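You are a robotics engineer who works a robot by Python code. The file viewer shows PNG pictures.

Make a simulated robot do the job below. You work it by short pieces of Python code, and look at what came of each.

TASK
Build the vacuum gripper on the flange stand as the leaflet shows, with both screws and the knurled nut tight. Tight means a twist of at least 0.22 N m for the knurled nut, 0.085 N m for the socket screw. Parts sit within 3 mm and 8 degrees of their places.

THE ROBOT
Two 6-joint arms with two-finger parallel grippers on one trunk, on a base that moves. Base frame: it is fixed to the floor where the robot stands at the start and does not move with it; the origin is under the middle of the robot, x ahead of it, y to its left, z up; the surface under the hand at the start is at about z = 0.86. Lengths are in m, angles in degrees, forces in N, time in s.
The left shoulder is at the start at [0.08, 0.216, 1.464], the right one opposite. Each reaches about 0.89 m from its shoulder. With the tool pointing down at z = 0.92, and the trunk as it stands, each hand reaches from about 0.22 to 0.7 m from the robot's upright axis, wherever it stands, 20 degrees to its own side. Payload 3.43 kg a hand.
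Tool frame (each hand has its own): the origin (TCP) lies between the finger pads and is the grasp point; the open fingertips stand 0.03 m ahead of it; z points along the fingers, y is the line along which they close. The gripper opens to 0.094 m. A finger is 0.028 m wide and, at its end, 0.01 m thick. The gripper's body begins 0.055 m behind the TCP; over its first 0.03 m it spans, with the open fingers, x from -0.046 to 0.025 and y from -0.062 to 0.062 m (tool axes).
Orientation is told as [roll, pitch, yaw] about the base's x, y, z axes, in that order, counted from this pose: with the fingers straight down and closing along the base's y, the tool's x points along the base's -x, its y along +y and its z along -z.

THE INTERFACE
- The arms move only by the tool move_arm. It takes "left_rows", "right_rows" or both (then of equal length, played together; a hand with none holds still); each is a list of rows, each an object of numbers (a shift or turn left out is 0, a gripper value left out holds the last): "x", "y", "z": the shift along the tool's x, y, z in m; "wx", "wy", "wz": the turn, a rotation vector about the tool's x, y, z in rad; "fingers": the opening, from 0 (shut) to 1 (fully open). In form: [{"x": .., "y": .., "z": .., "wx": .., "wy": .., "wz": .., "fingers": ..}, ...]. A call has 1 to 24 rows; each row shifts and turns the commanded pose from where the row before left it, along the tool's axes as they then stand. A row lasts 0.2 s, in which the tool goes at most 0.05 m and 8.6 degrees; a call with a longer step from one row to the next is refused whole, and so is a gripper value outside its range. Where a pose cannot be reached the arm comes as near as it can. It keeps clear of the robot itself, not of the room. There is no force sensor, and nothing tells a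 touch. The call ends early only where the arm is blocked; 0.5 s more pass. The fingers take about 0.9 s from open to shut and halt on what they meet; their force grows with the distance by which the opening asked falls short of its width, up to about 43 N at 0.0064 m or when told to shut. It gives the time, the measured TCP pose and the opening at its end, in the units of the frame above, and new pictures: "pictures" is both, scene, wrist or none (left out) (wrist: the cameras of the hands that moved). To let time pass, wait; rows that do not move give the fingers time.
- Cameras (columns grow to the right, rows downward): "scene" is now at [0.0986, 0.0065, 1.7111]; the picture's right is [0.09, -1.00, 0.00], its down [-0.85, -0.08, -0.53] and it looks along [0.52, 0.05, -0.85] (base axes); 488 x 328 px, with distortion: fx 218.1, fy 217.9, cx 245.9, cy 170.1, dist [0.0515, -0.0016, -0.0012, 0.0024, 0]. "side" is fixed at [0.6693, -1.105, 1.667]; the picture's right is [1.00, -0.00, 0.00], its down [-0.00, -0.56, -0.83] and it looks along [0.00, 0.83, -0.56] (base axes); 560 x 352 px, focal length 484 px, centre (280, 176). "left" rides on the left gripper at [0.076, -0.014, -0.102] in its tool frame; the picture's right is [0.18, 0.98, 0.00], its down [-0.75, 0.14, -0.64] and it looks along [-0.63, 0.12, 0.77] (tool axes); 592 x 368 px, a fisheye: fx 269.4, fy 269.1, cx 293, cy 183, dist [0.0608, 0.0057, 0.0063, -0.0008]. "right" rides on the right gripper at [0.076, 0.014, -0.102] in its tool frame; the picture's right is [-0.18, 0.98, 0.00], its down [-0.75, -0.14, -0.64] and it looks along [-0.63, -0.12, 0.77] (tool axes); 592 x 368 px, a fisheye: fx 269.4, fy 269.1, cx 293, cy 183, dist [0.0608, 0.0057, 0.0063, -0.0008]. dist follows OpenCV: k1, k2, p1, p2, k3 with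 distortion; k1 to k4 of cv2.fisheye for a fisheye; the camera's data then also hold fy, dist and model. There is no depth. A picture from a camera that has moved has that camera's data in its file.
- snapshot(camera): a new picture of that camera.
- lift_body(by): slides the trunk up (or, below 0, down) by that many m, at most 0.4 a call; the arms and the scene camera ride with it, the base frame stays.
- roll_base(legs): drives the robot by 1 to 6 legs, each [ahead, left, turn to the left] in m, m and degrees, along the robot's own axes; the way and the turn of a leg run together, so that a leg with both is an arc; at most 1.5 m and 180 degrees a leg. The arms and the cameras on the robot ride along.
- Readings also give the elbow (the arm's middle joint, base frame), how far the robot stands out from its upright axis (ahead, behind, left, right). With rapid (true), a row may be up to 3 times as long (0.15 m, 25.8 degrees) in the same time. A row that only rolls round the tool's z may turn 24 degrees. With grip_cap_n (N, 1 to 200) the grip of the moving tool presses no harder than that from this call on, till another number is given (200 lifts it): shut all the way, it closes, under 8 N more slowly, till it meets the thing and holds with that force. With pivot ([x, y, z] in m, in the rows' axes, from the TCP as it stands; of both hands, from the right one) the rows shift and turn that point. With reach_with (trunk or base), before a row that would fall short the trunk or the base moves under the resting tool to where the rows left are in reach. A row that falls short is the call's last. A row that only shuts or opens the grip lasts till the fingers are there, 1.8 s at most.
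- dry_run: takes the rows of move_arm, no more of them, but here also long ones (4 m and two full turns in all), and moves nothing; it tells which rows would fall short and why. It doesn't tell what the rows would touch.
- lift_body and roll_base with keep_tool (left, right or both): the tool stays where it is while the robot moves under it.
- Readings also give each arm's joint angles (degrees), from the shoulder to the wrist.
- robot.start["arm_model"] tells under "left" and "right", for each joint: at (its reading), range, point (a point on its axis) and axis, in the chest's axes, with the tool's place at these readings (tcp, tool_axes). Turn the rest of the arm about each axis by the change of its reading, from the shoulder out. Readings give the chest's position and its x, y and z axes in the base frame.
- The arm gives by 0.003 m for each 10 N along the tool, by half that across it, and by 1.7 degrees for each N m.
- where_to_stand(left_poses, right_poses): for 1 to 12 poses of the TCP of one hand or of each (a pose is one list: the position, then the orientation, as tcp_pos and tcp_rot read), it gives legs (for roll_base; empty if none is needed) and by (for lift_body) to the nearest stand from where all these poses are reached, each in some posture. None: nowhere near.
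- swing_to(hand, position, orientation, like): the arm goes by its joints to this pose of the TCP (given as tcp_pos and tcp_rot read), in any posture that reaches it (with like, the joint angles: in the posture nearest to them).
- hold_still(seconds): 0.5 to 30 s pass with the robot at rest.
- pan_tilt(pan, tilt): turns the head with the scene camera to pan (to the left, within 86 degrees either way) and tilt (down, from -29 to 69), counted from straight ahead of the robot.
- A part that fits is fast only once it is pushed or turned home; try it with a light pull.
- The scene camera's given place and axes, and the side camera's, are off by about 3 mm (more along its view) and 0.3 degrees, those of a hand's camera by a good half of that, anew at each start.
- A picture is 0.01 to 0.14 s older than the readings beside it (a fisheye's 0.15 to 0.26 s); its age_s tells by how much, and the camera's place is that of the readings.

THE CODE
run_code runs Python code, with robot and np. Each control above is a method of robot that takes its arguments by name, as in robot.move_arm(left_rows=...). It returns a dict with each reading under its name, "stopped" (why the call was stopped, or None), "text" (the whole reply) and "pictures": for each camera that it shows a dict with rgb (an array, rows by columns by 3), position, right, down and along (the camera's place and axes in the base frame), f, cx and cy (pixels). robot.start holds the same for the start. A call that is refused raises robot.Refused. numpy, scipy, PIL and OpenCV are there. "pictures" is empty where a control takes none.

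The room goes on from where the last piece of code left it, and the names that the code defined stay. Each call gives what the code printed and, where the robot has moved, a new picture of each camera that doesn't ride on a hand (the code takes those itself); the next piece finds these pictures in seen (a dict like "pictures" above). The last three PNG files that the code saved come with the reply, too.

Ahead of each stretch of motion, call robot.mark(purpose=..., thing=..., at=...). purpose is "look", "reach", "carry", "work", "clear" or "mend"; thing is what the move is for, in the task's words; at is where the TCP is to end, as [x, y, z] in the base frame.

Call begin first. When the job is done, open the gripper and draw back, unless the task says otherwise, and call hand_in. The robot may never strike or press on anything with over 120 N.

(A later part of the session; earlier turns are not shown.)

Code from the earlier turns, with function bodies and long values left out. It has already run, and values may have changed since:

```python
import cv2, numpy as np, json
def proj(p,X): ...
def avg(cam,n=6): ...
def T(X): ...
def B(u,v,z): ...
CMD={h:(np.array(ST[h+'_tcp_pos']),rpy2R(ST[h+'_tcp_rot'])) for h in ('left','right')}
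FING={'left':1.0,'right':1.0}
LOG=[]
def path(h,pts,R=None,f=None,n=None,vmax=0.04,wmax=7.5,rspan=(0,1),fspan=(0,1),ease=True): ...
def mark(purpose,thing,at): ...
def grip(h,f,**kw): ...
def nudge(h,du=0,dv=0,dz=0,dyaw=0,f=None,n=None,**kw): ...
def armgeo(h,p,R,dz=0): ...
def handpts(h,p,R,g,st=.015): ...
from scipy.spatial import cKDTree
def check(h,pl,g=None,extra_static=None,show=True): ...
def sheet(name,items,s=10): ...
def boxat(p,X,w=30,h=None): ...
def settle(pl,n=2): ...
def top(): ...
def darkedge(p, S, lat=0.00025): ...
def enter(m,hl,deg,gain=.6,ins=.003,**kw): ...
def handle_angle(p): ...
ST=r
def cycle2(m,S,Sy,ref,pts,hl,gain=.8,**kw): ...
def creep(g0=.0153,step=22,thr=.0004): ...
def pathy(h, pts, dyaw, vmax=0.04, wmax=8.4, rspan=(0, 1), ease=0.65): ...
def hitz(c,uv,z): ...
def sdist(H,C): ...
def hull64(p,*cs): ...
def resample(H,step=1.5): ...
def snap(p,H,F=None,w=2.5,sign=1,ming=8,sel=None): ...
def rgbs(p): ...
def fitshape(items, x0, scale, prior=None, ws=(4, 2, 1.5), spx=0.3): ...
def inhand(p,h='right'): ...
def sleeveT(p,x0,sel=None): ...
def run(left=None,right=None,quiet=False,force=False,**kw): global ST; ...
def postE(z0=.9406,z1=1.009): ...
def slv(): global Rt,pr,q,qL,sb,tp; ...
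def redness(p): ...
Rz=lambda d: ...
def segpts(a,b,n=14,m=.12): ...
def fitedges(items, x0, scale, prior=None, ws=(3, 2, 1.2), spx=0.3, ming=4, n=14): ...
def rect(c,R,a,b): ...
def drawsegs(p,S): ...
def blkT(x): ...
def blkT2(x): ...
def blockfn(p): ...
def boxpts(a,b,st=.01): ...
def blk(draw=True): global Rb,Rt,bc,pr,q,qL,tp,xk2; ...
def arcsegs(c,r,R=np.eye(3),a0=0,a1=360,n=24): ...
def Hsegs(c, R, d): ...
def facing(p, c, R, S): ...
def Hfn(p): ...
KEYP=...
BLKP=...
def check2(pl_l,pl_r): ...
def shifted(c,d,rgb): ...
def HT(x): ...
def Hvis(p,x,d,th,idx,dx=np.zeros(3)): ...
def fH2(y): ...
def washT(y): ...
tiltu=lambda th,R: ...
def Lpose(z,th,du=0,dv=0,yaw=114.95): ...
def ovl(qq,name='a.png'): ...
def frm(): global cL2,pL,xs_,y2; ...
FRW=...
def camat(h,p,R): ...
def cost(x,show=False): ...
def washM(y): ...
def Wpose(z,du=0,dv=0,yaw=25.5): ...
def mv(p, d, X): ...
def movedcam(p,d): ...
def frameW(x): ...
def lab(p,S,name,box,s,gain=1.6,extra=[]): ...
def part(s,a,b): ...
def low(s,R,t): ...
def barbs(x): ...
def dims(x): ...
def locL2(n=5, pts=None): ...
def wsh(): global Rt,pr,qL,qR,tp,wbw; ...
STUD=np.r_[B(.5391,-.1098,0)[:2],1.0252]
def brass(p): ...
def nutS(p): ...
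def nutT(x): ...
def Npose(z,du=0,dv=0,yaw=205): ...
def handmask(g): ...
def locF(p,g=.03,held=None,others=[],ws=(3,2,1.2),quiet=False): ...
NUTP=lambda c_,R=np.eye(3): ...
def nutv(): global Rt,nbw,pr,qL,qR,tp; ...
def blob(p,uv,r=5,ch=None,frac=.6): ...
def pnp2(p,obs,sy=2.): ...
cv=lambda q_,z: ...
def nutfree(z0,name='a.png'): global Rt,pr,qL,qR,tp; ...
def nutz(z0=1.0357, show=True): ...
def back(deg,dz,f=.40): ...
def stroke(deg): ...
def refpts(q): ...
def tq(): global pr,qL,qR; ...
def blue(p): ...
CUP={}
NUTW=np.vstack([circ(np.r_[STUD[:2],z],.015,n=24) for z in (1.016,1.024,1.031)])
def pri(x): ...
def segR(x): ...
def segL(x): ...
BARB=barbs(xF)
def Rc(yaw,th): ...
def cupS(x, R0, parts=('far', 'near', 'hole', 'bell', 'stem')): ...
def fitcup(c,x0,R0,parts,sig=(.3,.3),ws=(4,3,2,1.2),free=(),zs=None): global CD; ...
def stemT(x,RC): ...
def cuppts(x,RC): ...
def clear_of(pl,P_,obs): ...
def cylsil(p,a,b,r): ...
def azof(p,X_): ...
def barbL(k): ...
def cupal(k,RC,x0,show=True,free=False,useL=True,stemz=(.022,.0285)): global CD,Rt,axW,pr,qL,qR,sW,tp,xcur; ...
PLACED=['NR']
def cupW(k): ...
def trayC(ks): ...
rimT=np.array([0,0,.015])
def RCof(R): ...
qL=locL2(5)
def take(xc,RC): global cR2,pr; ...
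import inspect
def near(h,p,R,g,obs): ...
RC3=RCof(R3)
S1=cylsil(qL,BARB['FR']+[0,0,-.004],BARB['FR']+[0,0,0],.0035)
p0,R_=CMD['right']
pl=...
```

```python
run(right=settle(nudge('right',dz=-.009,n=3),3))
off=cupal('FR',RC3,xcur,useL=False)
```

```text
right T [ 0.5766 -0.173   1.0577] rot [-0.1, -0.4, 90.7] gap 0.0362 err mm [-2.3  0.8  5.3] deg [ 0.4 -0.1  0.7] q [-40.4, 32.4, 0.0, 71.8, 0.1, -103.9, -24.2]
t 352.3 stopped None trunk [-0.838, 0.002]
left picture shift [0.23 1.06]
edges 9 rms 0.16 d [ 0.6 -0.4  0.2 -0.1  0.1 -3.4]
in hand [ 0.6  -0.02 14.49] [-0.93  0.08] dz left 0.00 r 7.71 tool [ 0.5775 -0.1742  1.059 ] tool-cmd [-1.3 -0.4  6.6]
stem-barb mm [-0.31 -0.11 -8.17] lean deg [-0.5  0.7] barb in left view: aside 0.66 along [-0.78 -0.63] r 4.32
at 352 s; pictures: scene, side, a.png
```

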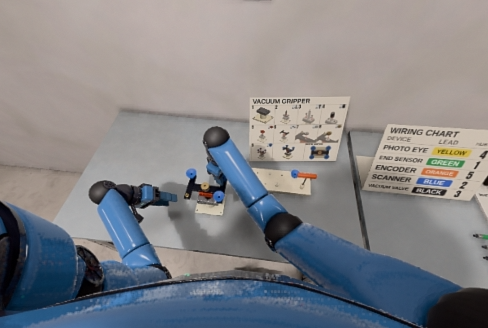

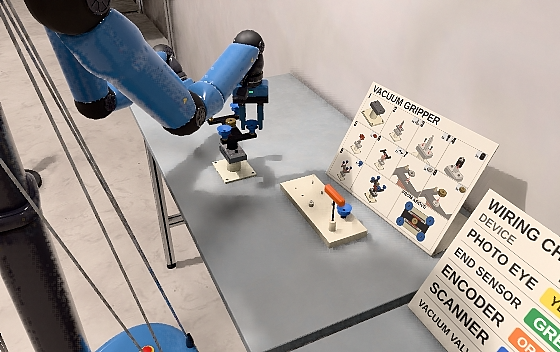

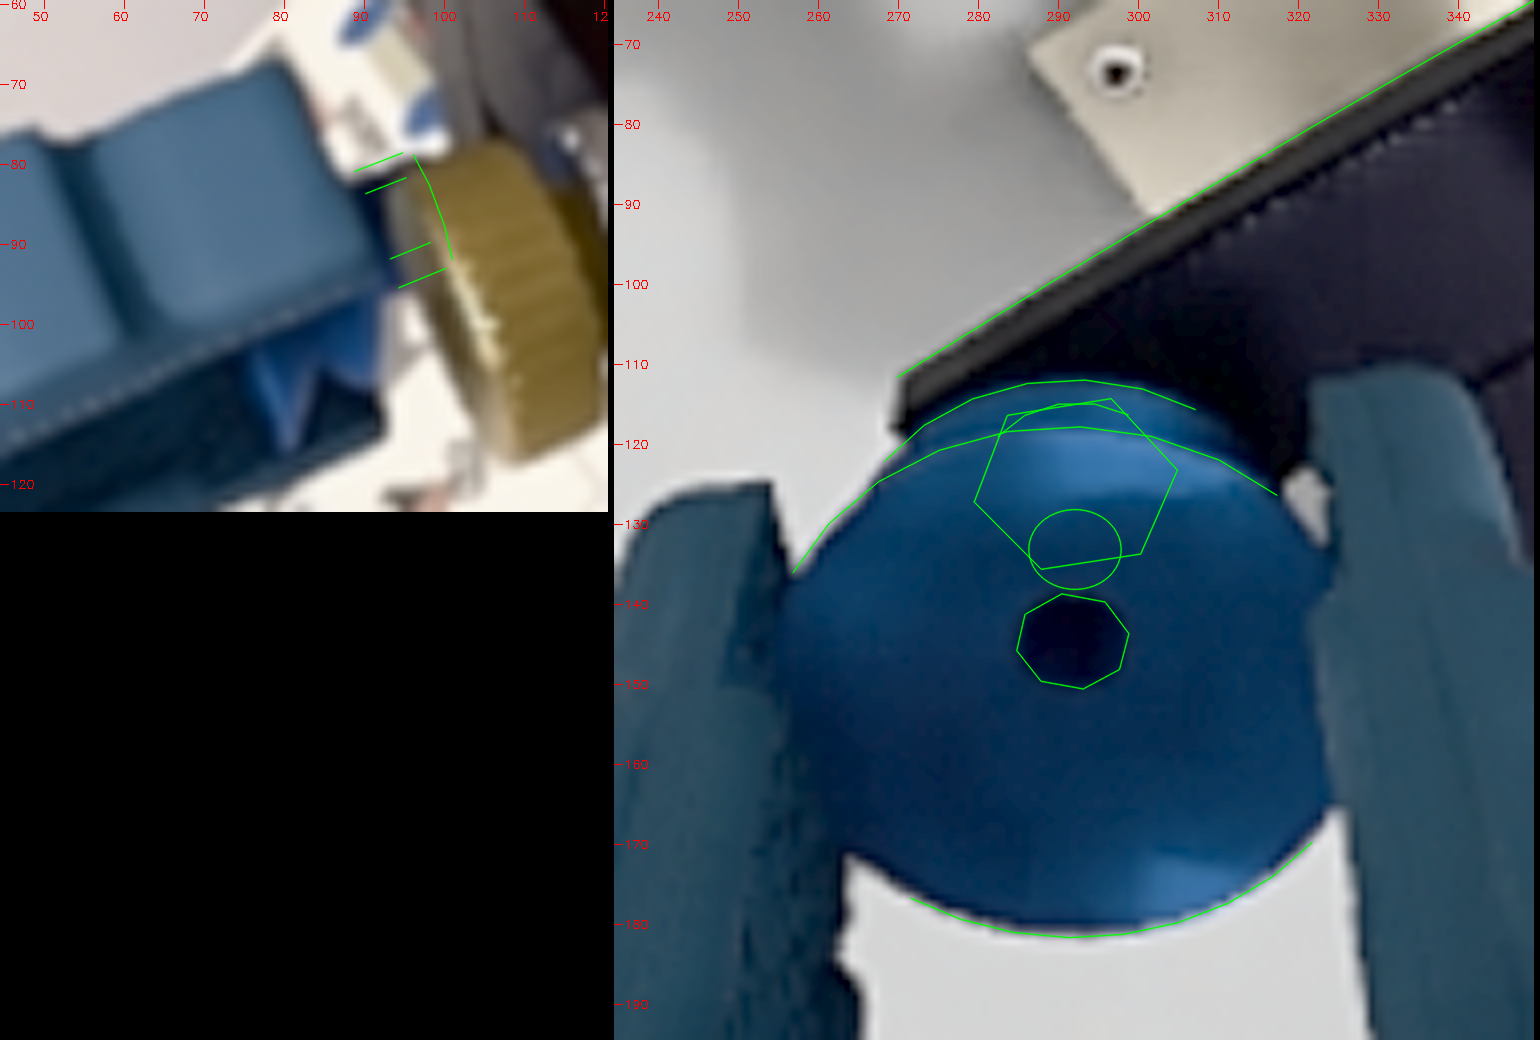

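```python
run(right=settle(nudge('right',dz=.0063,n=2),3))
off=cupal('FR',RC3,xcur,useL=False)
```

```text
right T [ 0.5766 -0.1729  1.0579] rot [0.0, -0.1, 90.7] gap 0.0362 err mm [-2.2  0.9 -0.8] deg [0.1 0.  0.7] q [-40.4, 32.4, 0.0, 72.1, 0.0, -104.3, -24.2]
t 353.4 stopped None trunk [-0.838, 0.002]
left picture shift [-0.31 -0.17]
edges 8 rms 0.11 d [ 0.1 -0.9  2.2  0.1  0.5 -0.7]
in hand [ 0.66 -0.01 14.34] [-0.85  0.12] dz left 0.00 r 7.71 tool [ 0.5774 -0.1741  1.0595] tool-cmd [-1.4 -0.3  0.8]
stem-barb mm [-0.61 -0.32 -7.52] lean deg [-0.7  0.3] barb in left view: aside 1.24 along [-0.78 -0.63] r 3.70
at 353 s; pictures: scene, side, a.png
```

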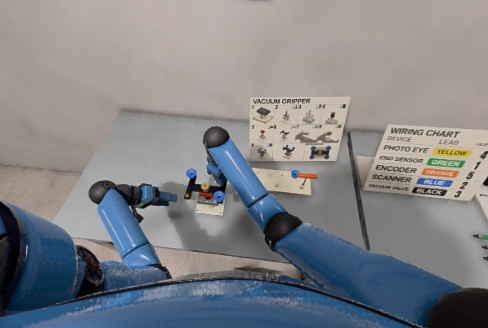

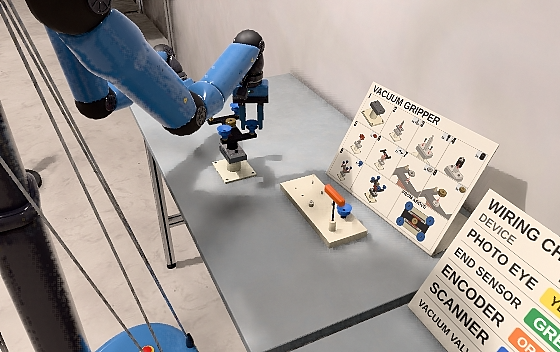

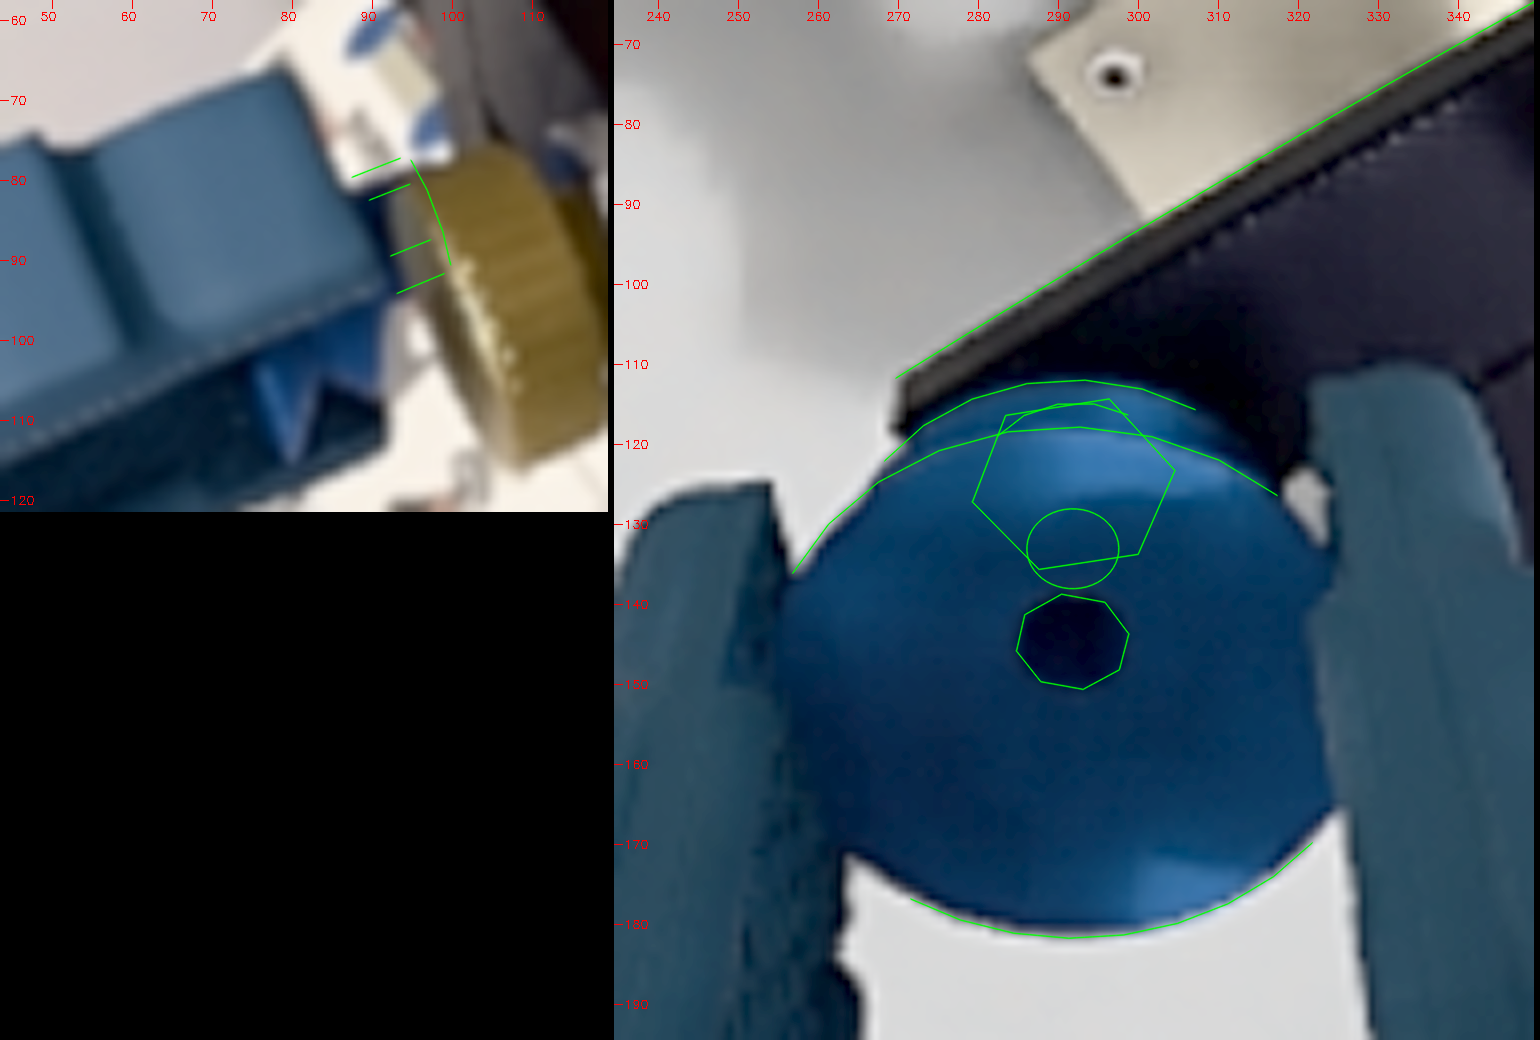

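```python
PLACED.append('FR')
OB=[BLKP,NUTW,cupW('NR'),cupW('FL'),cupW('FR')]
FING0=dict(FING); FING['right']=.59
for yaw in (10,25.5,40,55,70,85,100,115,130):
    R_=Rc(yaw,0); pc=CUP['cup4']-R_@rimT+[0,0,-.0008]
    hp=handpts('right',pc,R_,.0555,.004); a=armgeo('right',pc,R_)
    dk=cKDTree(KEYP).query(hp)[0].min()
    ph=BARB['NL']+[0,0,.034]
    import io,contextlib
    with contextlib.redirect_stdout(io.StringIO()):
        o=check('right',[(ph,R_,None),(ph+[0,0,.015],R_,None),(ph+[0,0,.04],R_,None)],extra_static=OB)
    print(yaw,'key %.3f'%dk,'D %.3f'%a['D'],'| NL: other hand',np.round(o[:,4],3),'static',np.round(o[:,5],3),'j6',np.round(o[:,6]))
FING.update(FING0)
print(np.round(T(KEYP.min(0)),3), len(KEYP), np.round(np.array([T(p) for p in KEYP]).min(0),3), np.round(np.array([T(p) for p in KEYP]).max(0),3))
```

```text
10 key 0.007 D 0.656 | NL: other hand [0.015 0.024 0.026] static [0.024 0.027 0.045] j6 [ 98. 101. 105.]
25.5 key 0.012 D 0.656 | NL: other hand [0.014 0.023 0.024] static [0.014 0.019 0.04 ] j6 [ 98. 101. 105.]
40 key 0.010 D 0.656 | NL: other hand [0.015 0.024 0.026] static [0.011 0.017 0.039] j6 [ 98. 101. 105.]
55 key 0.010 D 0.656 | NL: other hand [0.014 0.023 0.025] static [0.013 0.018 0.04 ] j6 [ 98. 101. 105.]
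70 key 0.004 D 0.656 | NL: other hand [0.015 0.024 0.025] static [0.011 0.017 0.033] j6 [ 98. 101. 105.]
85 key 0.002 D 0.656 | NL: other hand [0.021 0.029 0.029] static [0.014 0.014 0.029] j6 [ 98. 101. 105.]
100 key 0.002 D 0.656 | NL: other hand [0.028 0.035 0.035] static [0.012 0.012 0.028] j6 [ 98. 101. 105.]
115 key 0.002 D 0.656 | NL: other hand [0.037 0.046 0.046] static [0.014 0.014 0.029] j6 [ 98. 101. 105.]
130 key 0.002 D 0.656 | NL: other hand [0.04  0.05  0.056] static [0.012 0.012 0.028] j6 [ 98. 101. 105.]
[ 0.613 -0.525  0.88 ] 674 [ 0.643 -0.54   0.88 ] [ 0.657 -0.461  0.998]
at 353 s; pictures: none, as the robot has not moved
```

```python
R4=Rc(27,0); RC4=RCof(R4)
pc=CUP['cup4']-R4@rimT+[0,0,-.0008]+B(0,-.001,0)
p0=CMD['right'][0]
FING0=dict(FING); FING['right']=.59
pl=path('right',[p0+[0,0,.012],p0+B(.002,-.002,.024),B(.612,-.23,1.085),B(.675,-.37,1.04),pc+B(0,.008,.055),pc+[0,0,.022],pc],R4,rspan=(.12,.72),vmax=.04)
o=check('right',pl,extra_static=[BLKP,KEYP,NUTW,cupW('NR'),cupW('FL'),cupW('FR')])
FING.update(FING0)
ok=o[3:,5].min()>.009 and o[:,6].max()<114 and o[:,7].max()<.68 and o[:,4].min()>.02
print(ok)
kb=seen['side']['rgb'].copy()
if ok:
    mark('clear','suction cup 3',p0+[0,0,.024])
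    grip('right',.59)
    mark('reach','suction cup 4',pc)
    run(right=settle(pl,3))
    pr=avg('right',6); cR2=inhand(pr); xc=fitcup(cR2,np.r_[rimT,0,0],RC4,('far','near','hole','sides'),sig=(.1,.1),ws=(6,4,3,2,1.2))
    sheet('a.png',[(cR2,np.array([215,70,370,200]),drawsegs(cR2,cupS(xc,RC4)),1.3)],6)
```

```text
[[  0.579  -0.174   1.069  90.      0.146   0.007 106.397   0.588]
 [  0.581  -0.176   1.083  90.      0.153   0.011 108.587   0.583]
 [  0.587  -0.185   1.084  90.      0.163   0.011 108.929   0.582]
 [  0.598  -0.205   1.085  87.062   0.183   0.012 109.471   0.578]
 [  0.611  -0.229   1.085  81.237   0.207   0.012 109.937   0.575]
 [  0.623  -0.251   1.083  74.875   0.229   0.024 109.997   0.573]
 [  0.634  -0.275   1.078  68.095   0.253   0.048 109.43    0.573]
 [  0.646  -0.3     1.07   61.016   0.279   0.077 108.278   0.575]
 [  0.657  -0.326   1.06   53.759   0.306   0.095 106.659   0.579]
 [  0.668  -0.351   1.049  46.441   0.332   0.068 104.752   0.585]
 [  0.677  -0.375   1.038  39.184   0.342   0.043 102.76    0.591]
 [  0.687  -0.402   1.026  32.105   0.353   0.024 100.466   0.598]
 [  0.695  -0.427   1.012  27.      0.364   0.025  97.748   0.607]
 [  0.701  -0.448   0.997  27.      0.374   0.031  94.751   0.616]
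 [  0.704  -0.461   0.982  27.      0.38    0.034  91.7     0.625]
 [  0.705  -0.468   0.965  27.      0.383   0.031  88.363   0.633]
 [  0.705  -0.472   0.947  27.      0.386   0.023  84.584   0.643]
 [  0.705  -0.472   0.933  27.      0.388   0.021  81.412   0.651]
 [  0.705  -0.472   0.923  27.      0.389   0.012  78.956   0.656]]
True
right T [ 0.578  -0.1732  1.0582] rot [0.0, -0.1, 90.7] gap 0.0553 err mm [-0.8  0.6 -0.5] deg [0.1 0.  0.7] q [-40.4, 32.4, 0.0, 72.2, 0.0, -104.4, -24.2]
t 354.4 stopped None trunk [-0.838, 0.002]
right T [ 0.7055 -0.4708  0.9223] rot [0.0, 0.1, 27.7] gap 0.0553 err mm [ 0.8  1.  -0.4] deg [-0.   0.1  0.7] q [-5.7, 34.8, 0.0, 43.2, -0.1, -78.1, 4.3]
t 358.9 stopped None trunk [-0.838, 0.002]
cup [ 1.3   1.26 12.35] [ 0.   -2.73] [20.1   7.52  3.74 14.   16.66 29.    7.71] rms 1.18
at 359 s; pictures: scene, side, a.png
```

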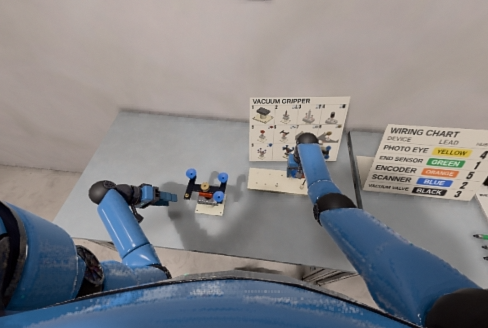

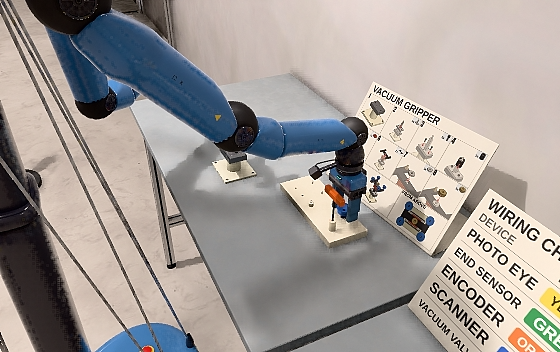

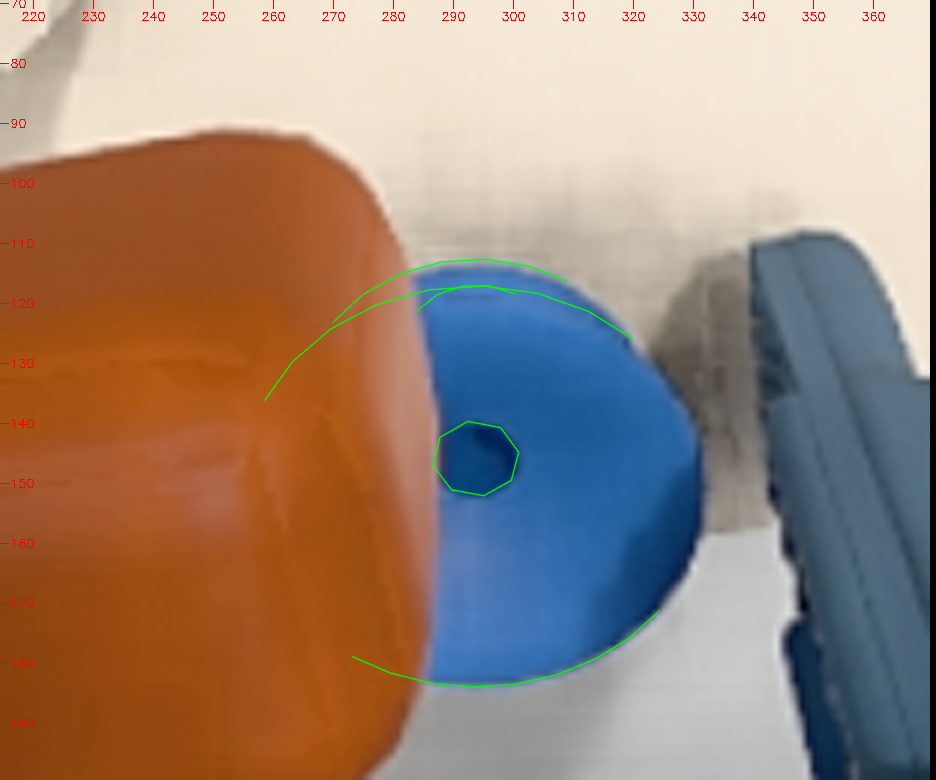

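```python
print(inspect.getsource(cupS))
S_=cupS(np.r_[.001,.001,.014,0,0],RC4,('far','near','hole','sides','bell'))
print(type(S_[0]),len(S_),S_[0])
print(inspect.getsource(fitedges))
```

```text
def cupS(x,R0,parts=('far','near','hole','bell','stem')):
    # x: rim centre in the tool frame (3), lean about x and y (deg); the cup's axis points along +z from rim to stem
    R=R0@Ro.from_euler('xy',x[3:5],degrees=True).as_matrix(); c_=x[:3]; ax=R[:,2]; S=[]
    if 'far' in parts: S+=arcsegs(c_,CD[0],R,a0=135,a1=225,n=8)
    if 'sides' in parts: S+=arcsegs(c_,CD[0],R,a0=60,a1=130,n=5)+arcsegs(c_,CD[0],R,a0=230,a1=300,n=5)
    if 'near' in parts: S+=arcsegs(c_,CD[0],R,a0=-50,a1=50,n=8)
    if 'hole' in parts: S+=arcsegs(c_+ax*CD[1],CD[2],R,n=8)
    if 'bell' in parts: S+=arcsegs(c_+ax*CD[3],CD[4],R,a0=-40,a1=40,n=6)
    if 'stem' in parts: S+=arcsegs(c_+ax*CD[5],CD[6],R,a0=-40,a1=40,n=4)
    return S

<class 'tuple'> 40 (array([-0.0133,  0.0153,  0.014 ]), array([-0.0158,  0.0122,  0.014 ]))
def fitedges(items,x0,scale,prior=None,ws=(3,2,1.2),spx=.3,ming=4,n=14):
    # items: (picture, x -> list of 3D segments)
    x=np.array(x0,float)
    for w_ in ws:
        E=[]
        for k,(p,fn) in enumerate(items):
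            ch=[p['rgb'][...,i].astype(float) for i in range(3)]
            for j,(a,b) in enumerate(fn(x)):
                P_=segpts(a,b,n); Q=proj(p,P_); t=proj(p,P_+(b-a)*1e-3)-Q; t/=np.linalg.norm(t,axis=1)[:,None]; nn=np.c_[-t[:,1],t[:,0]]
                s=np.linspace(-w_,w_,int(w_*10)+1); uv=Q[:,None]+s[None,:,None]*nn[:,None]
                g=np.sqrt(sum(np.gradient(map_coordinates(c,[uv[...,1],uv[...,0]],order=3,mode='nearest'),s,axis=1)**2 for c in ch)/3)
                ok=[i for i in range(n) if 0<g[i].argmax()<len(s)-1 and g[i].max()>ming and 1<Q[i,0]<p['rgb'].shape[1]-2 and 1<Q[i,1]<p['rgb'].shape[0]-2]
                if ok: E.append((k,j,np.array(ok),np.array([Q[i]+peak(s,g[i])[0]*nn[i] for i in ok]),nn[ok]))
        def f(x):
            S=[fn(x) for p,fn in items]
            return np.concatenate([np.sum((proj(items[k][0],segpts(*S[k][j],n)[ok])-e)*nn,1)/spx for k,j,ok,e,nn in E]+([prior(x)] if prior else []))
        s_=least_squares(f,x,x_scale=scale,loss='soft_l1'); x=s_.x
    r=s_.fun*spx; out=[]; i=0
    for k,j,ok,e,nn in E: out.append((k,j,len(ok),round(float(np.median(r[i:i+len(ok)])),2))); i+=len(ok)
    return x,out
at 359 s; pictures: none, as the robot has not moved
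```

```python
def fitvis(c,x0,RC,parts,xmin=290,sig=.1,zs=None):
    S0=cupS(x0,RC,parts); keep=[i for i,(a,b) in enumerate(S0) if proj(c,np.array([a,b]))[:,0].min()>xmin]
    fn=lambda x:[s for i,s in enumerate(cupS(x,RC,parts)) if i in keep]
    x,e=fitedges([(c,fn)],x0,[1e-3]*3+[1,1],prior=lambda x:np.r_[x[3:5]/sig,0 if zs is None else (x[2]-zs[0])/zs[1]],ws=(3,2,1.2),n=3)
    print('cup',np.round(x[:3]*1e3,2),np.round(x[3:5],2),'n',len(e),'rms',np.round(np.sqrt(np.mean([a[3]**2 for a in e])),2)); return x,fn(x)
xc,Sv=fitvis(cR2,np.r_[.0008,.0012,.014,0,0],RC4,('far','hole','sides','bell'))
sheet('a.png',[(cR2,np.array([255,100,355,195]),drawsegs(cR2,Sv),1.3)],8)
```

```text
cup [ 0.4   1.14 12.63] [-0.03 -0.03] n 16 rms 0.27
at 359 s; pictures: a.png
```

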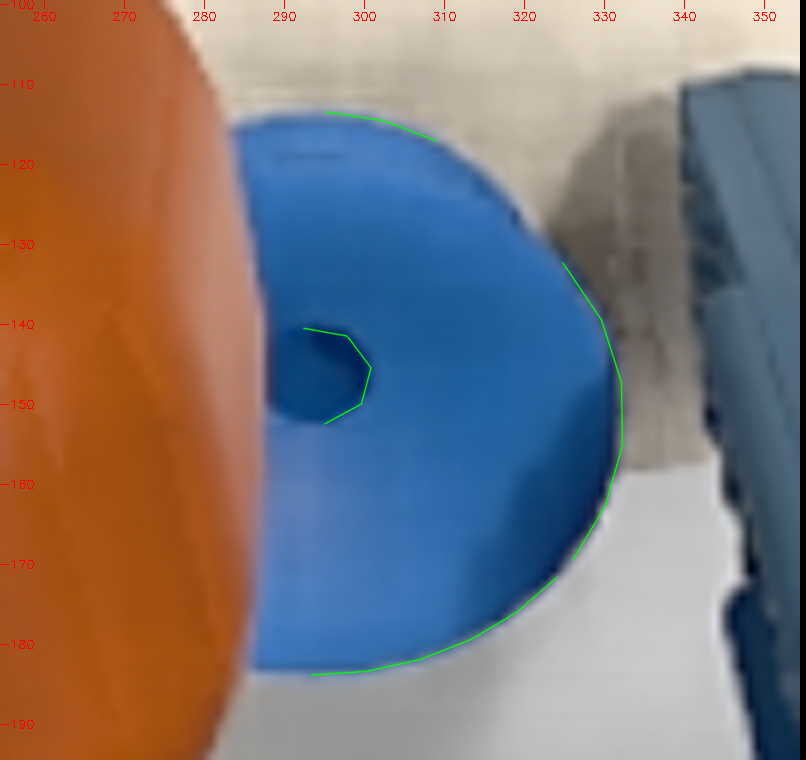

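```python
p=CMD['right'][0]+R4@np.array([0,.0009,-.0015])
run(right=[(p,R4,None),(p,R4,0.0)],grip_cap_n=20)
pr=avg('right',6); cR2=inhand(pr)
xcD,Sv=fitvis(cR2,np.r_[.0004,0,.0142,0,0],RC4,('far','hole','near','bell'),sig=1.,zs=(.0142,.0006))
sheet('a.png',[(cR2,np.array([235,90,350,190]),drawsegs(cR2,Sv),1.3)],7)
R5=Rc(92,0)
sT,_=stemT(np.r_[xcD[:3],0,0],RC4)
ph=BARB['NL']+[0,0,.004]-R5@sT
p0=CMD['right'][0]
pl=path('right',[p0+[0,0,.015],p0+[0,0,.034],B(.70,-.435,1.015),B(.665,-.335,1.075),B(.60,-.20,1.102),B(.535,-.10,1.102),ph+B(.004,-.007,.018),ph+[0,0,.001]],R5,rspan=(.2,.8),vmax=.04)
o=check('right',pl,g=.038,extra_static=[BLKP,KEYP,NUTW,cupW('NR'),cupW('FL'),cupW('FR')])
print(clear_of(pl,cuppts(xcD,RC4),[FRW,BLKP,KEYP,NUTW,cupW('NR'),cupW('FL'),cupW('FR')]))
```

```text
right T [ 0.7064 -0.4693  0.9227] rot [0.0, 0.2, 27.7] gap 0.0392 err mm [ 1.7  1.6 -1.5] deg [-0.1  0.2  0.7] q [-5.8, 34.9, 0.0, 43.2, -0.1, -78.4, 4.4]
t 361.0 stopped None trunk [-0.838, 0.002]
cup [ 0.77  0.14 14.53] [ 0.46 -1.12] n 14 rms 0.24
[[  0.705  -0.471   0.937  27.      0.387   0.022  82.382   0.648]
 [  0.705  -0.471   0.955  27.      0.385   0.025  86.326   0.639]
 [  0.704  -0.467   0.975  27.      0.382   0.034  90.514   0.628]
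 [  0.702  -0.451   0.998  27.      0.375   0.032  94.798   0.616]
 [  0.699  -0.431   1.019  27.      0.367   0.029  98.548   0.606]
 [  0.692  -0.407   1.038  31.918   0.357   0.032 102.099   0.596]
 [  0.682  -0.378   1.057  38.444   0.345   0.056 105.407   0.586]
 [  0.67   -0.346   1.071  45.287   0.331   0.088 107.978   0.578]
 [  0.656  -0.314   1.081  52.341   0.308   0.104 109.63    0.574]
 [  0.641  -0.281   1.091  59.5     0.273   0.069 110.923   0.572]
 [  0.625  -0.247   1.098  66.659   0.238   0.038 111.703   0.572]
 [  0.608  -0.214   1.102  73.713   0.203   0.028 111.806   0.574]
 [  0.59   -0.183   1.102  80.556   0.171   0.029 111.279   0.578]
 [  0.571  -0.154   1.102  87.082   0.144   0.029 110.645   0.583]
 [  0.553  -0.127   1.102  92.      0.121   0.029 109.847   0.589]
 [  0.537  -0.103   1.102  92.      0.1     0.039 108.814   0.595]
 [  0.522  -0.079   1.1    92.      0.074   0.031 107.134   0.605]
 [  0.511  -0.06    1.094  92.      0.052   0.025 104.923   0.615]
 [  0.505  -0.05    1.086  92.      0.041   0.022 102.871   0.622]
 [  0.502  -0.046   1.073  92.      0.035   0.02  100.339   0.628]]
[0.033 0.033 0.035 0.027 0.033 0.05  0.077 0.109 0.123 0.089 0.056 0.027 0.014 0.014 0.026 0.026 0.028 0.026 0.018 0.005]
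at 361 s; pictures: scene, side, a.png
```

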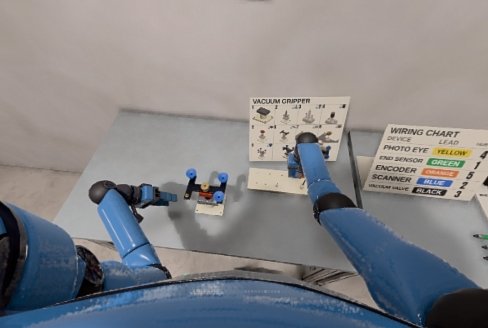

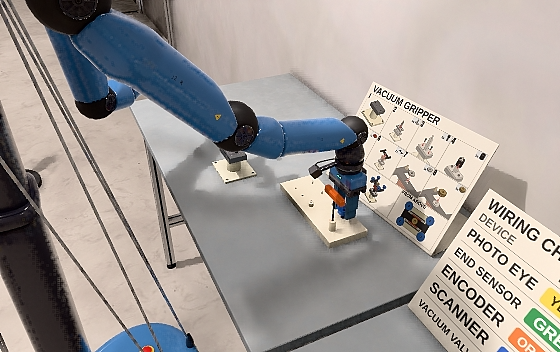

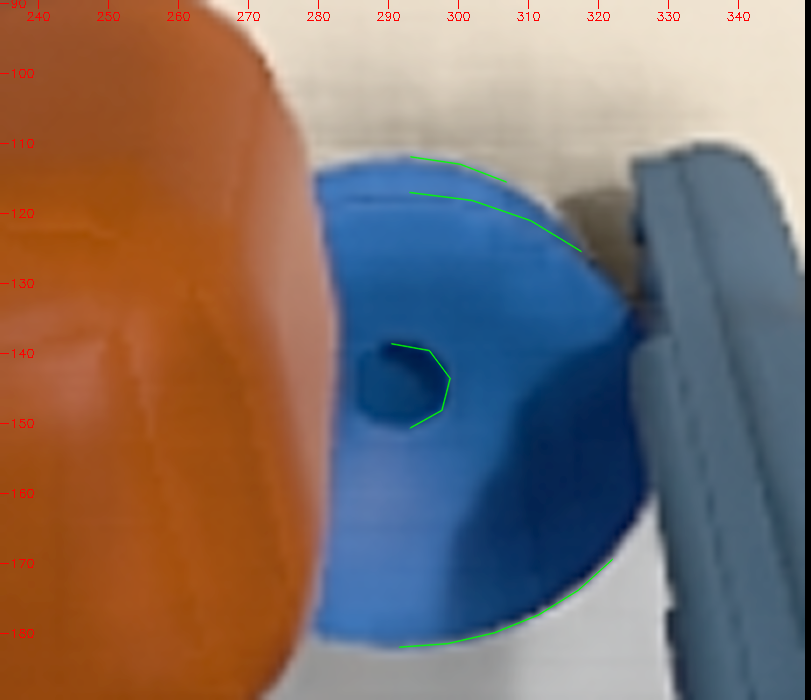

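```python
r=robot.snapshot(camera='right')
print({k:v for k,v in r.items() if k not in('pictures','text')})
print(ST['text'])
print([ (round(l[1].get('time',l[1].get('time_s',0)),1), [v for k,v in l[1].items() if 'right' in k and ('open' in k or 'grip' in k)]) for l in LOG[-25:]])
```

```text
{'stopped': None, 'taken': ''}
time: 361.0
left_tcp_pos: [0.4204, 0.2424, 0.9927]
left_tcp_rot: [-39.5, -6.8, 43.5]
left_finger_gap: 0.0418
left_joint angles: [43.5, 1.3, 0.0, 96.0, 39.9, -107.1, -19.6]
left_elbow: [0.2048, 0.0252, 1.1459]
right_tcp_pos: [0.8396, -0.1195, 0.9227]
right_tcp_rot: [0.0, 0.2, 27.7]
right_finger_gap: 0.0392
right_joint angles: [-5.8, 34.9, 0.0, 43.2, -0.1, -78.4, 4.4]
right_elbow: [0.5797, -0.2789, 1.2281]
right joints allow a turn about the tool's z of: [160.0, -170.0]
trunk travel left (down, up): [-0.838, 0.002]
robot x, y, heading: [0.2149, -0.2453, 26.1]
stands out: [0.664, 0.407, 0.533, 0.327]
chest position: [0.2131, -0.2475, 1.5057]
chest axes: [[0.8978, 0.4405, -0.0001], [-0.4405, 0.8978, -0.0001], [0.0, 0.0001, 1.0]]
head pan, tilt: [5.4, 58.3]
[(319.4, []), (320.5, []), (321.6, []), (322.7, []), (323.6, []), (324.3, []), (325.1, []), (328.4, []), (330.2, []), (333.6, []), (334.7, []), (336.0, []), (337.3, []), (338.4, []), (339.4, []), (343.4, []), (345.1, []), (348.4, []), (349.5, []), (351.0, []), (352.3, []), (353.4, []), (354.4, []), (358.9, []), (361.0, [])]
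at 361 s; pictures: none, as the robot has not moved
```

```python
mark('carry','suction cup 4',ph)
run(right=settle(pl,3))
off=cupal('NL',RC4,np.r_[xcD[:3],0,0])
```

```text
right T [ 0.5002 -0.0478  1.0736] rot [0.1, 0.0, 92.5] gap 0.0392 err mm [-2.2 -2.1  0.6] deg [-0.   0.1  0.5] q [-54.8, 41.2, 0.0, 59.2, 0.3, -100.4, -11.6]
t 365.7 stopped None trunk [-0.838, 0.002]
left picture shift [-0.19  0.02]
edges 4 rms 0.03 d [ 0.3  0.5  0.2  0.3 -0.1 -0.2]
in hand [ 1.34  0.05 13.52] [-0.26 -0.26] dz left -0.86 r 8.00 tool [ 0.5008 -0.0469  1.0736] tool-cmd [-1.7 -1.2  0.5]
stem-barb mm [-2.06 -1.47  5.68] lean deg [-0.4  0.5] barb in left view: aside 0.31 along [-0.69 -0.72] r 3.91
at 366 s; pictures: scene, side, a.png
```

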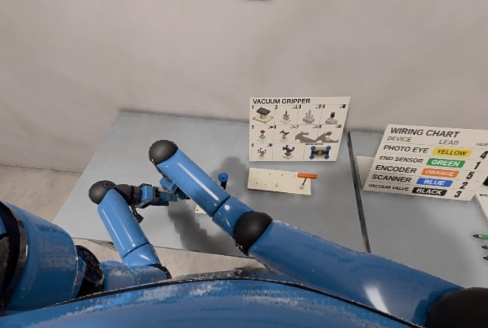

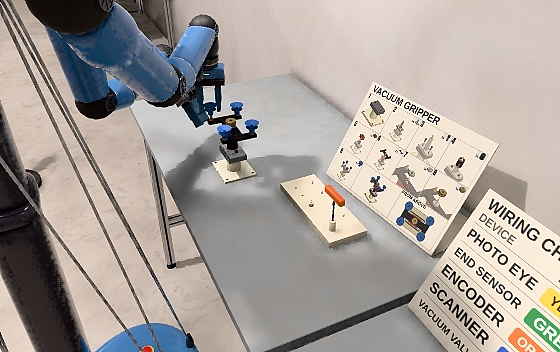

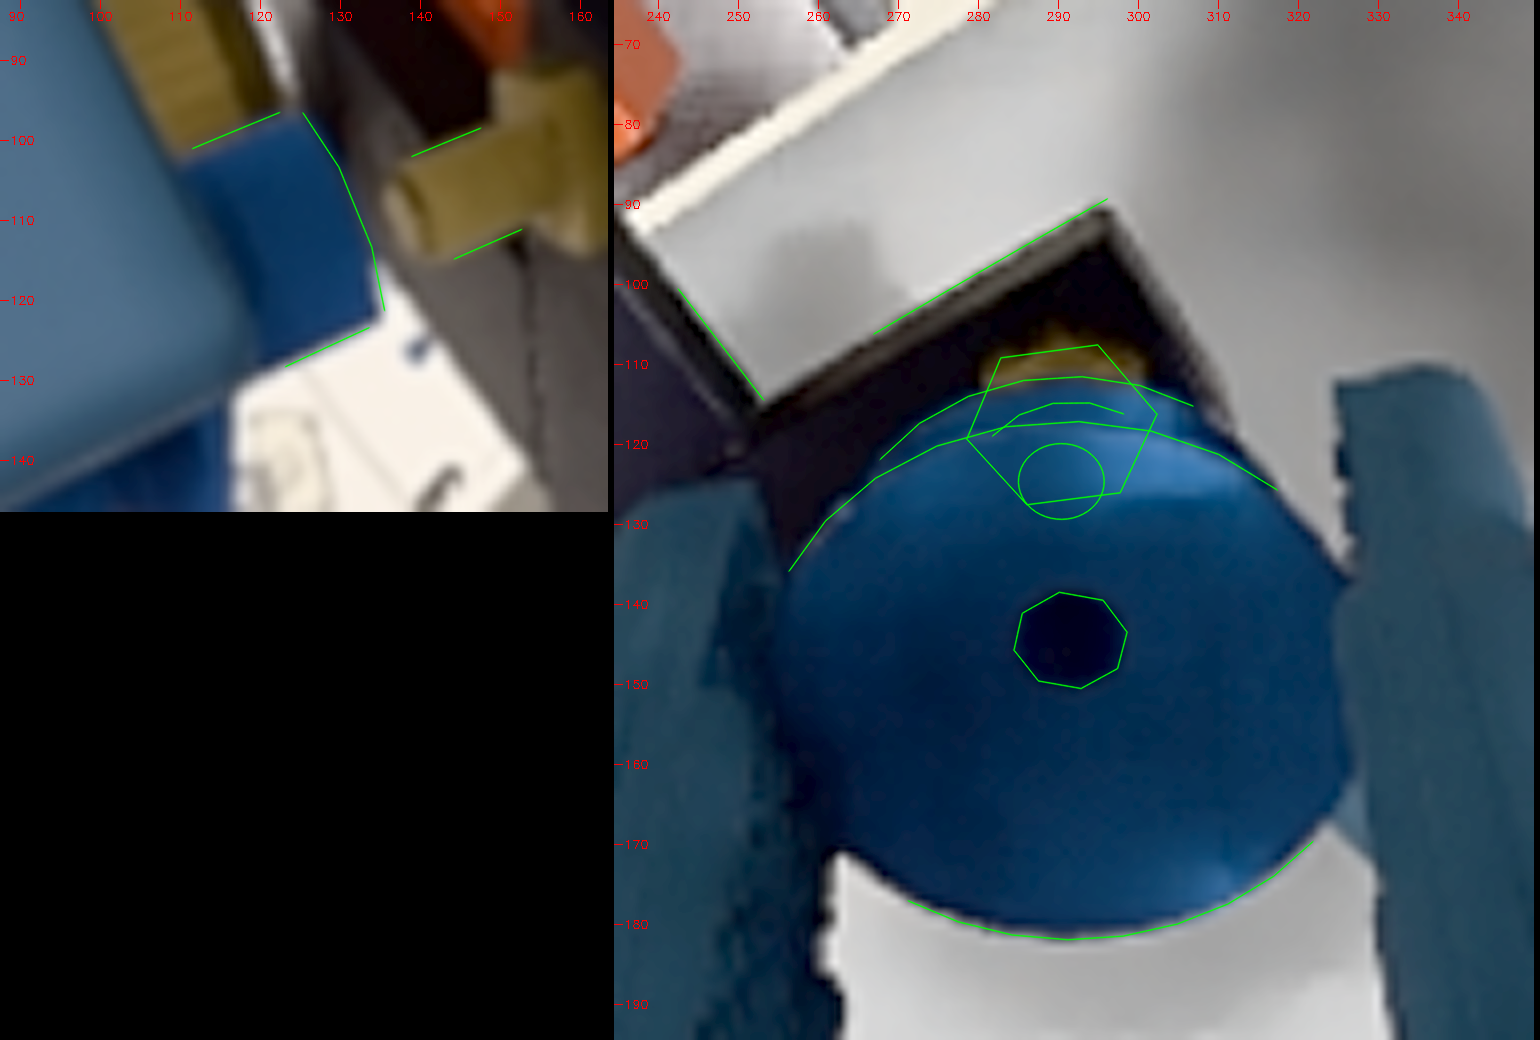

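```python
run(right=settle(nudge('right',du=.0014,dv=.0009,dz=-.0033,n=2),3))
off=cupal('NL',RC4,xcur)
```

```text
right T [ 0.4991 -0.0478  1.0699] rot [0.1, 0.0, 92.5] gap 0.0392 err mm [-4.7 -3.   0.2] deg [-0.   0.1  0.5] q [-54.7, 41.3, 0.0, 58.5, 0.2, -99.7, -11.6]
t 366.8 stopped None trunk [-0.838, 0.002]
edges 4 rms 0.11 d [ 0.6  0.1 -0.2  0.2 -0.1 -0.5]
in hand [ 1.33  0.02 13.51] [-0.34 -0.22] dz left -0.70 r 7.99 tool [ 0.5016 -0.0465  1.0702] tool-cmd [-2.2 -1.7  0.4]
stem-barb mm [-1.23 -1.07  2.46] lean deg [-0.5  0.5] barb in left view: aside 0.31 along [-0.69 -0.72] r 3.90
at 367 s; pictures: scene, side, a.png
```

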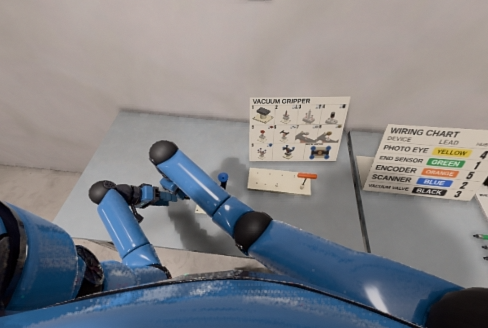

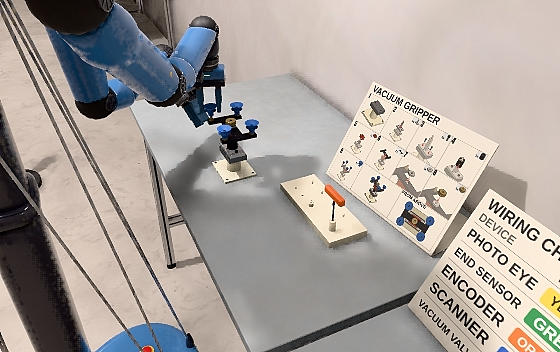

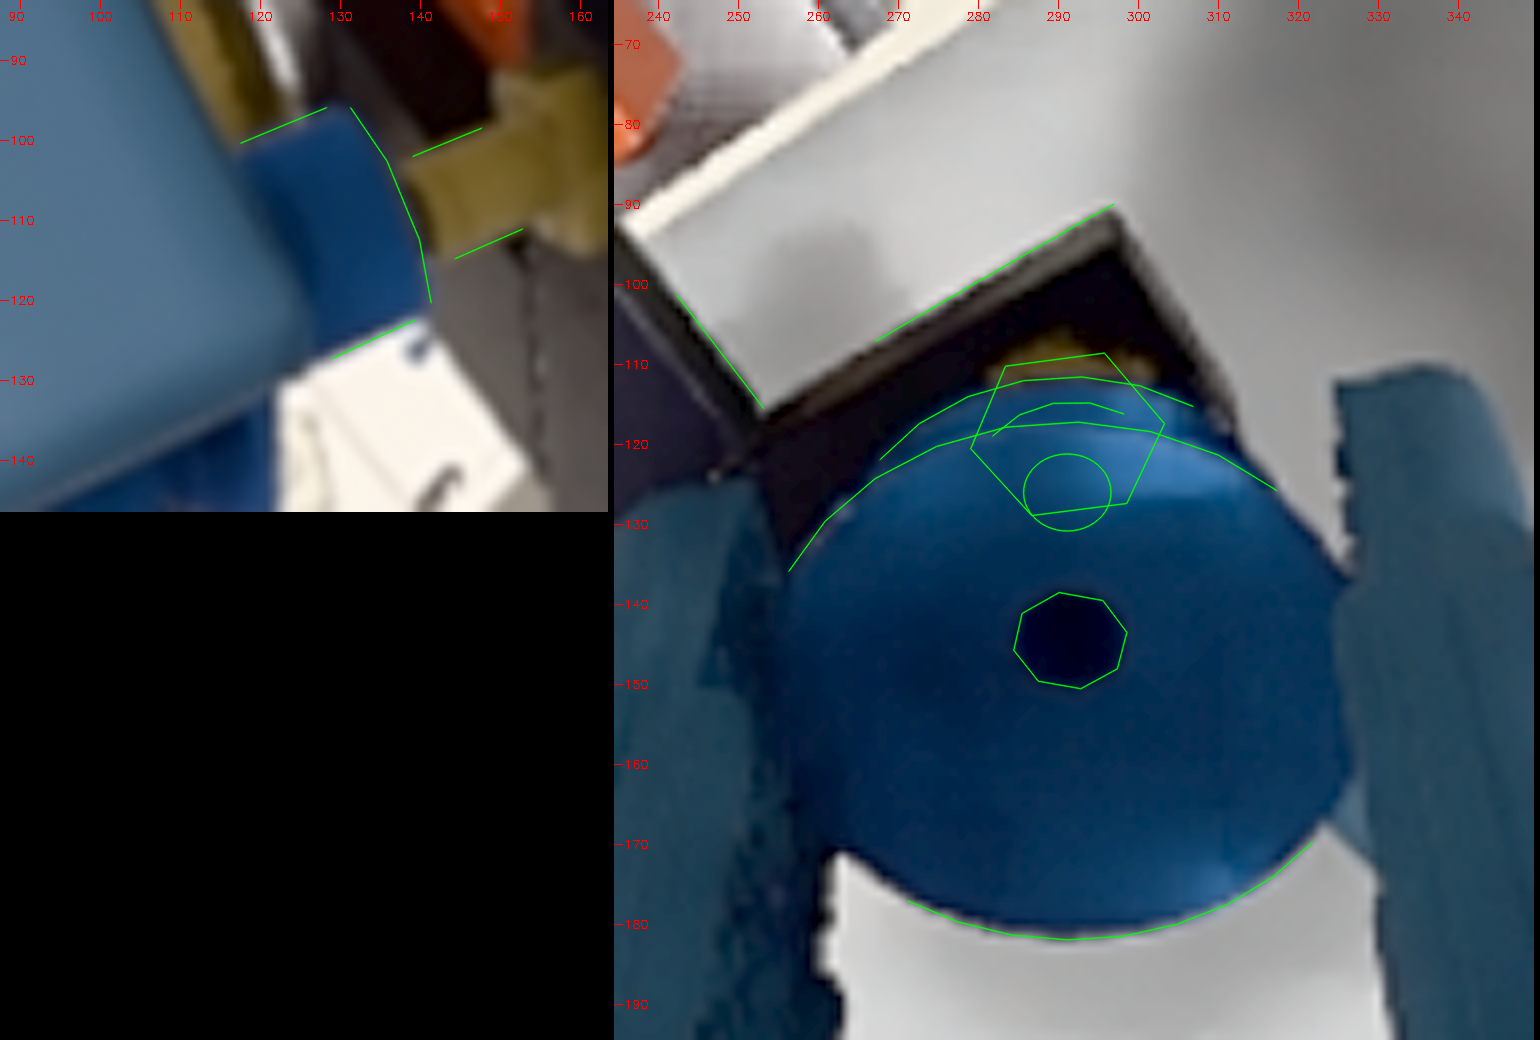

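```python
run(right=settle(nudge('right',du=.0010,dv=.0008,dz=-.001,n=1),3))
off=cupal('NL',RC4,xcur)
```

```text
right T [ 0.501  -0.0455  1.068 ] rot [0.1, 0.0, 92.5] gap 0.0392 err mm [-3.8 -1.5 -0.7] deg [-0.   0.1  0.5] q [-54.7, 41.6, 0.0, 57.6, 0.2, -99.2, -11.7]
t 367.7 stopped None trunk [-0.838, 0.002]
edges 4 rms 0.08 d [ 1.3  0.1  0.3  0.  -0.4 -0. ]
in hand [ 1.39  0.05 13.41] [-0.34 -0.15] dz left -0.16 r 7.75 tool [ 0.5031 -0.0449  1.0683] tool-cmd [-1.8 -0.9 -0.5]
stem-barb mm [0.18 0.43 1.19] lean deg [-0.5  0.4] barb in left view: aside 0.32 along [-0.69 -0.72] r 3.93
at 368 s; pictures: scene, side, a.png
```

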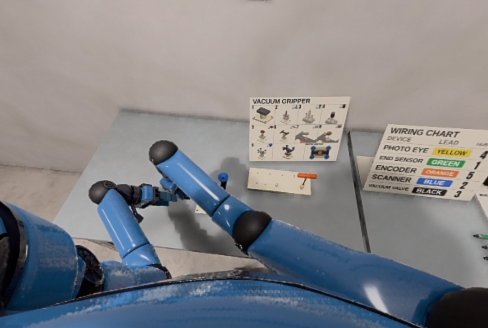

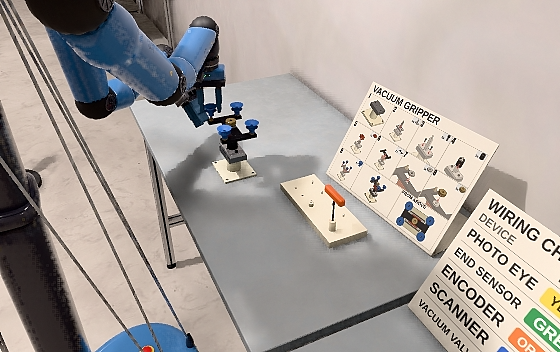

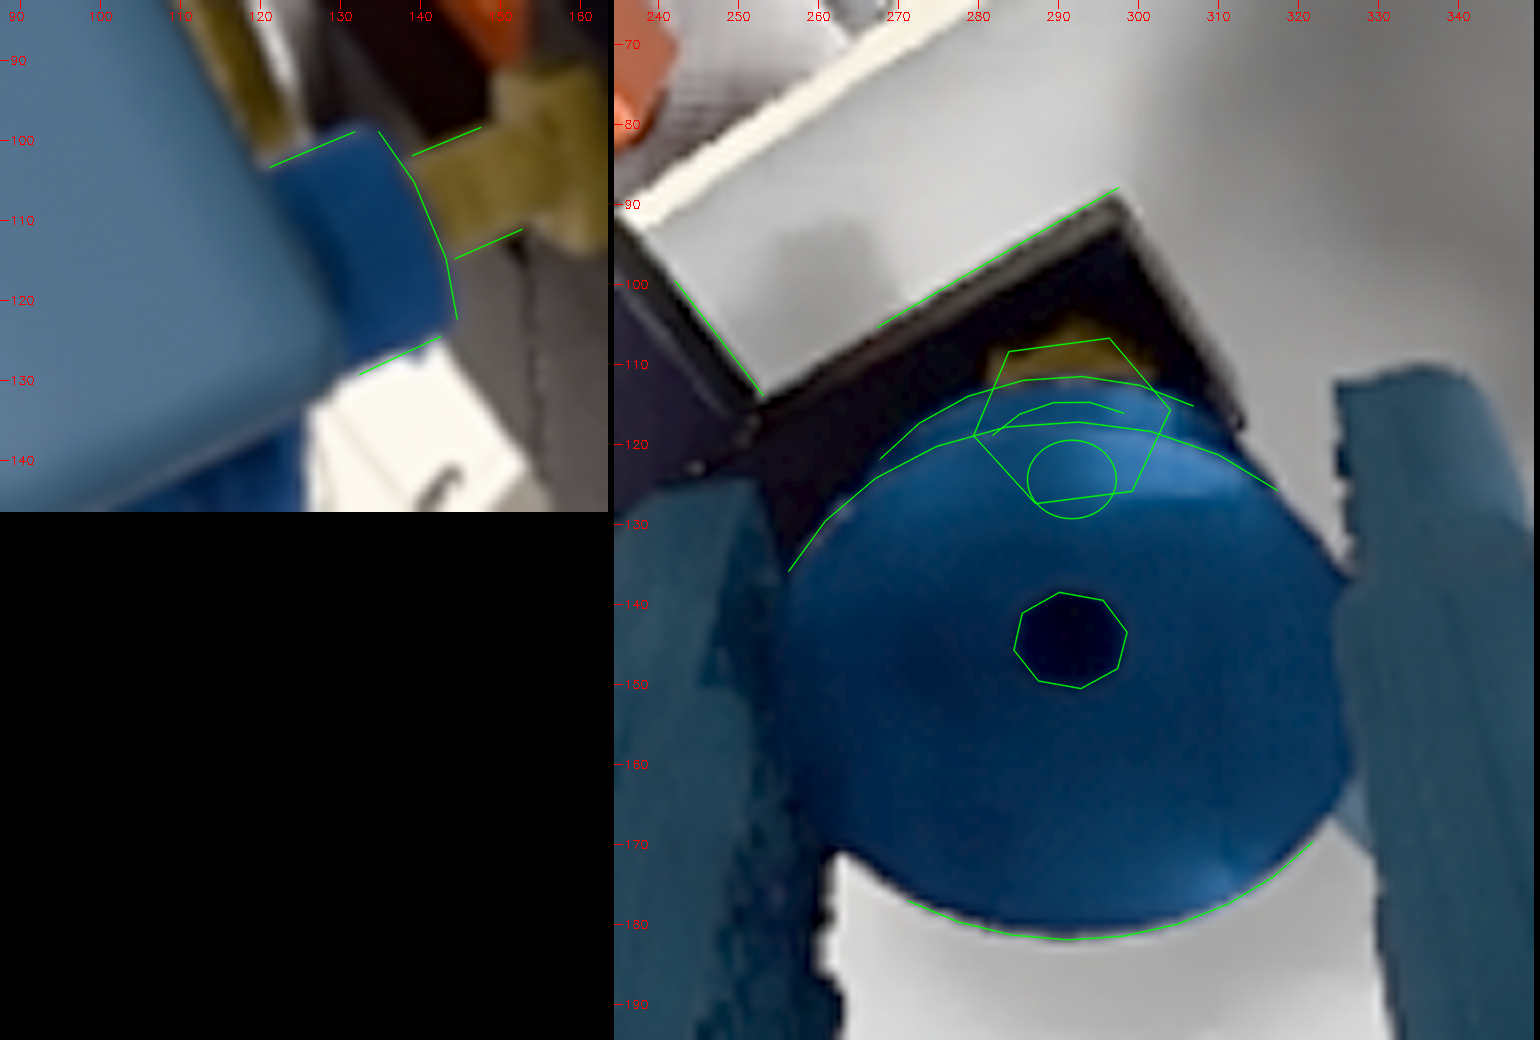

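```python
mark('work','suction cup 4',CMD['right'][0]+[0,0,-.015])
p0,R_=CMD['right']
pl=[(p0+B(-.0003,-.0004,z),R_,None) for z in (-.0008,-.0035,-.0065)]
run(right=settle(pl,3))
off=cupal('NL',RC4,xcur)
```

```text
right T [ 0.5018 -0.0461  1.062 ] rot [0.1, 0.0, 92.5] gap 0.0392 err mm [-2.7 -1.7 -0.2] deg [-0.   0.1  0.5] q [-54.7, 41.4, 0.0, 56.9, 0.2, -98.2, -11.7]
t 369.0 stopped None trunk [-0.838, 0.002]
left picture shift [-0.23 -0.14]
edges 3 rms 0.03 d [-0.   0.7  0.3  0.2 -0.   0.1]
in hand [ 0.86 -0.07 14.43] [-0.16 -1.27] dz left 0.37 r 7.86 tool [ 0.5007 -0.0458  1.0626] tool-cmd [-3.8 -1.4  0.4]
stem-barb mm [-1.61  0.53 -4.96] lean deg [0.1 1.4] barb in left view: aside 0.00 along [-0.69 -0.72] r 3.40
at 369 s; pictures: scene, side, a.png
```

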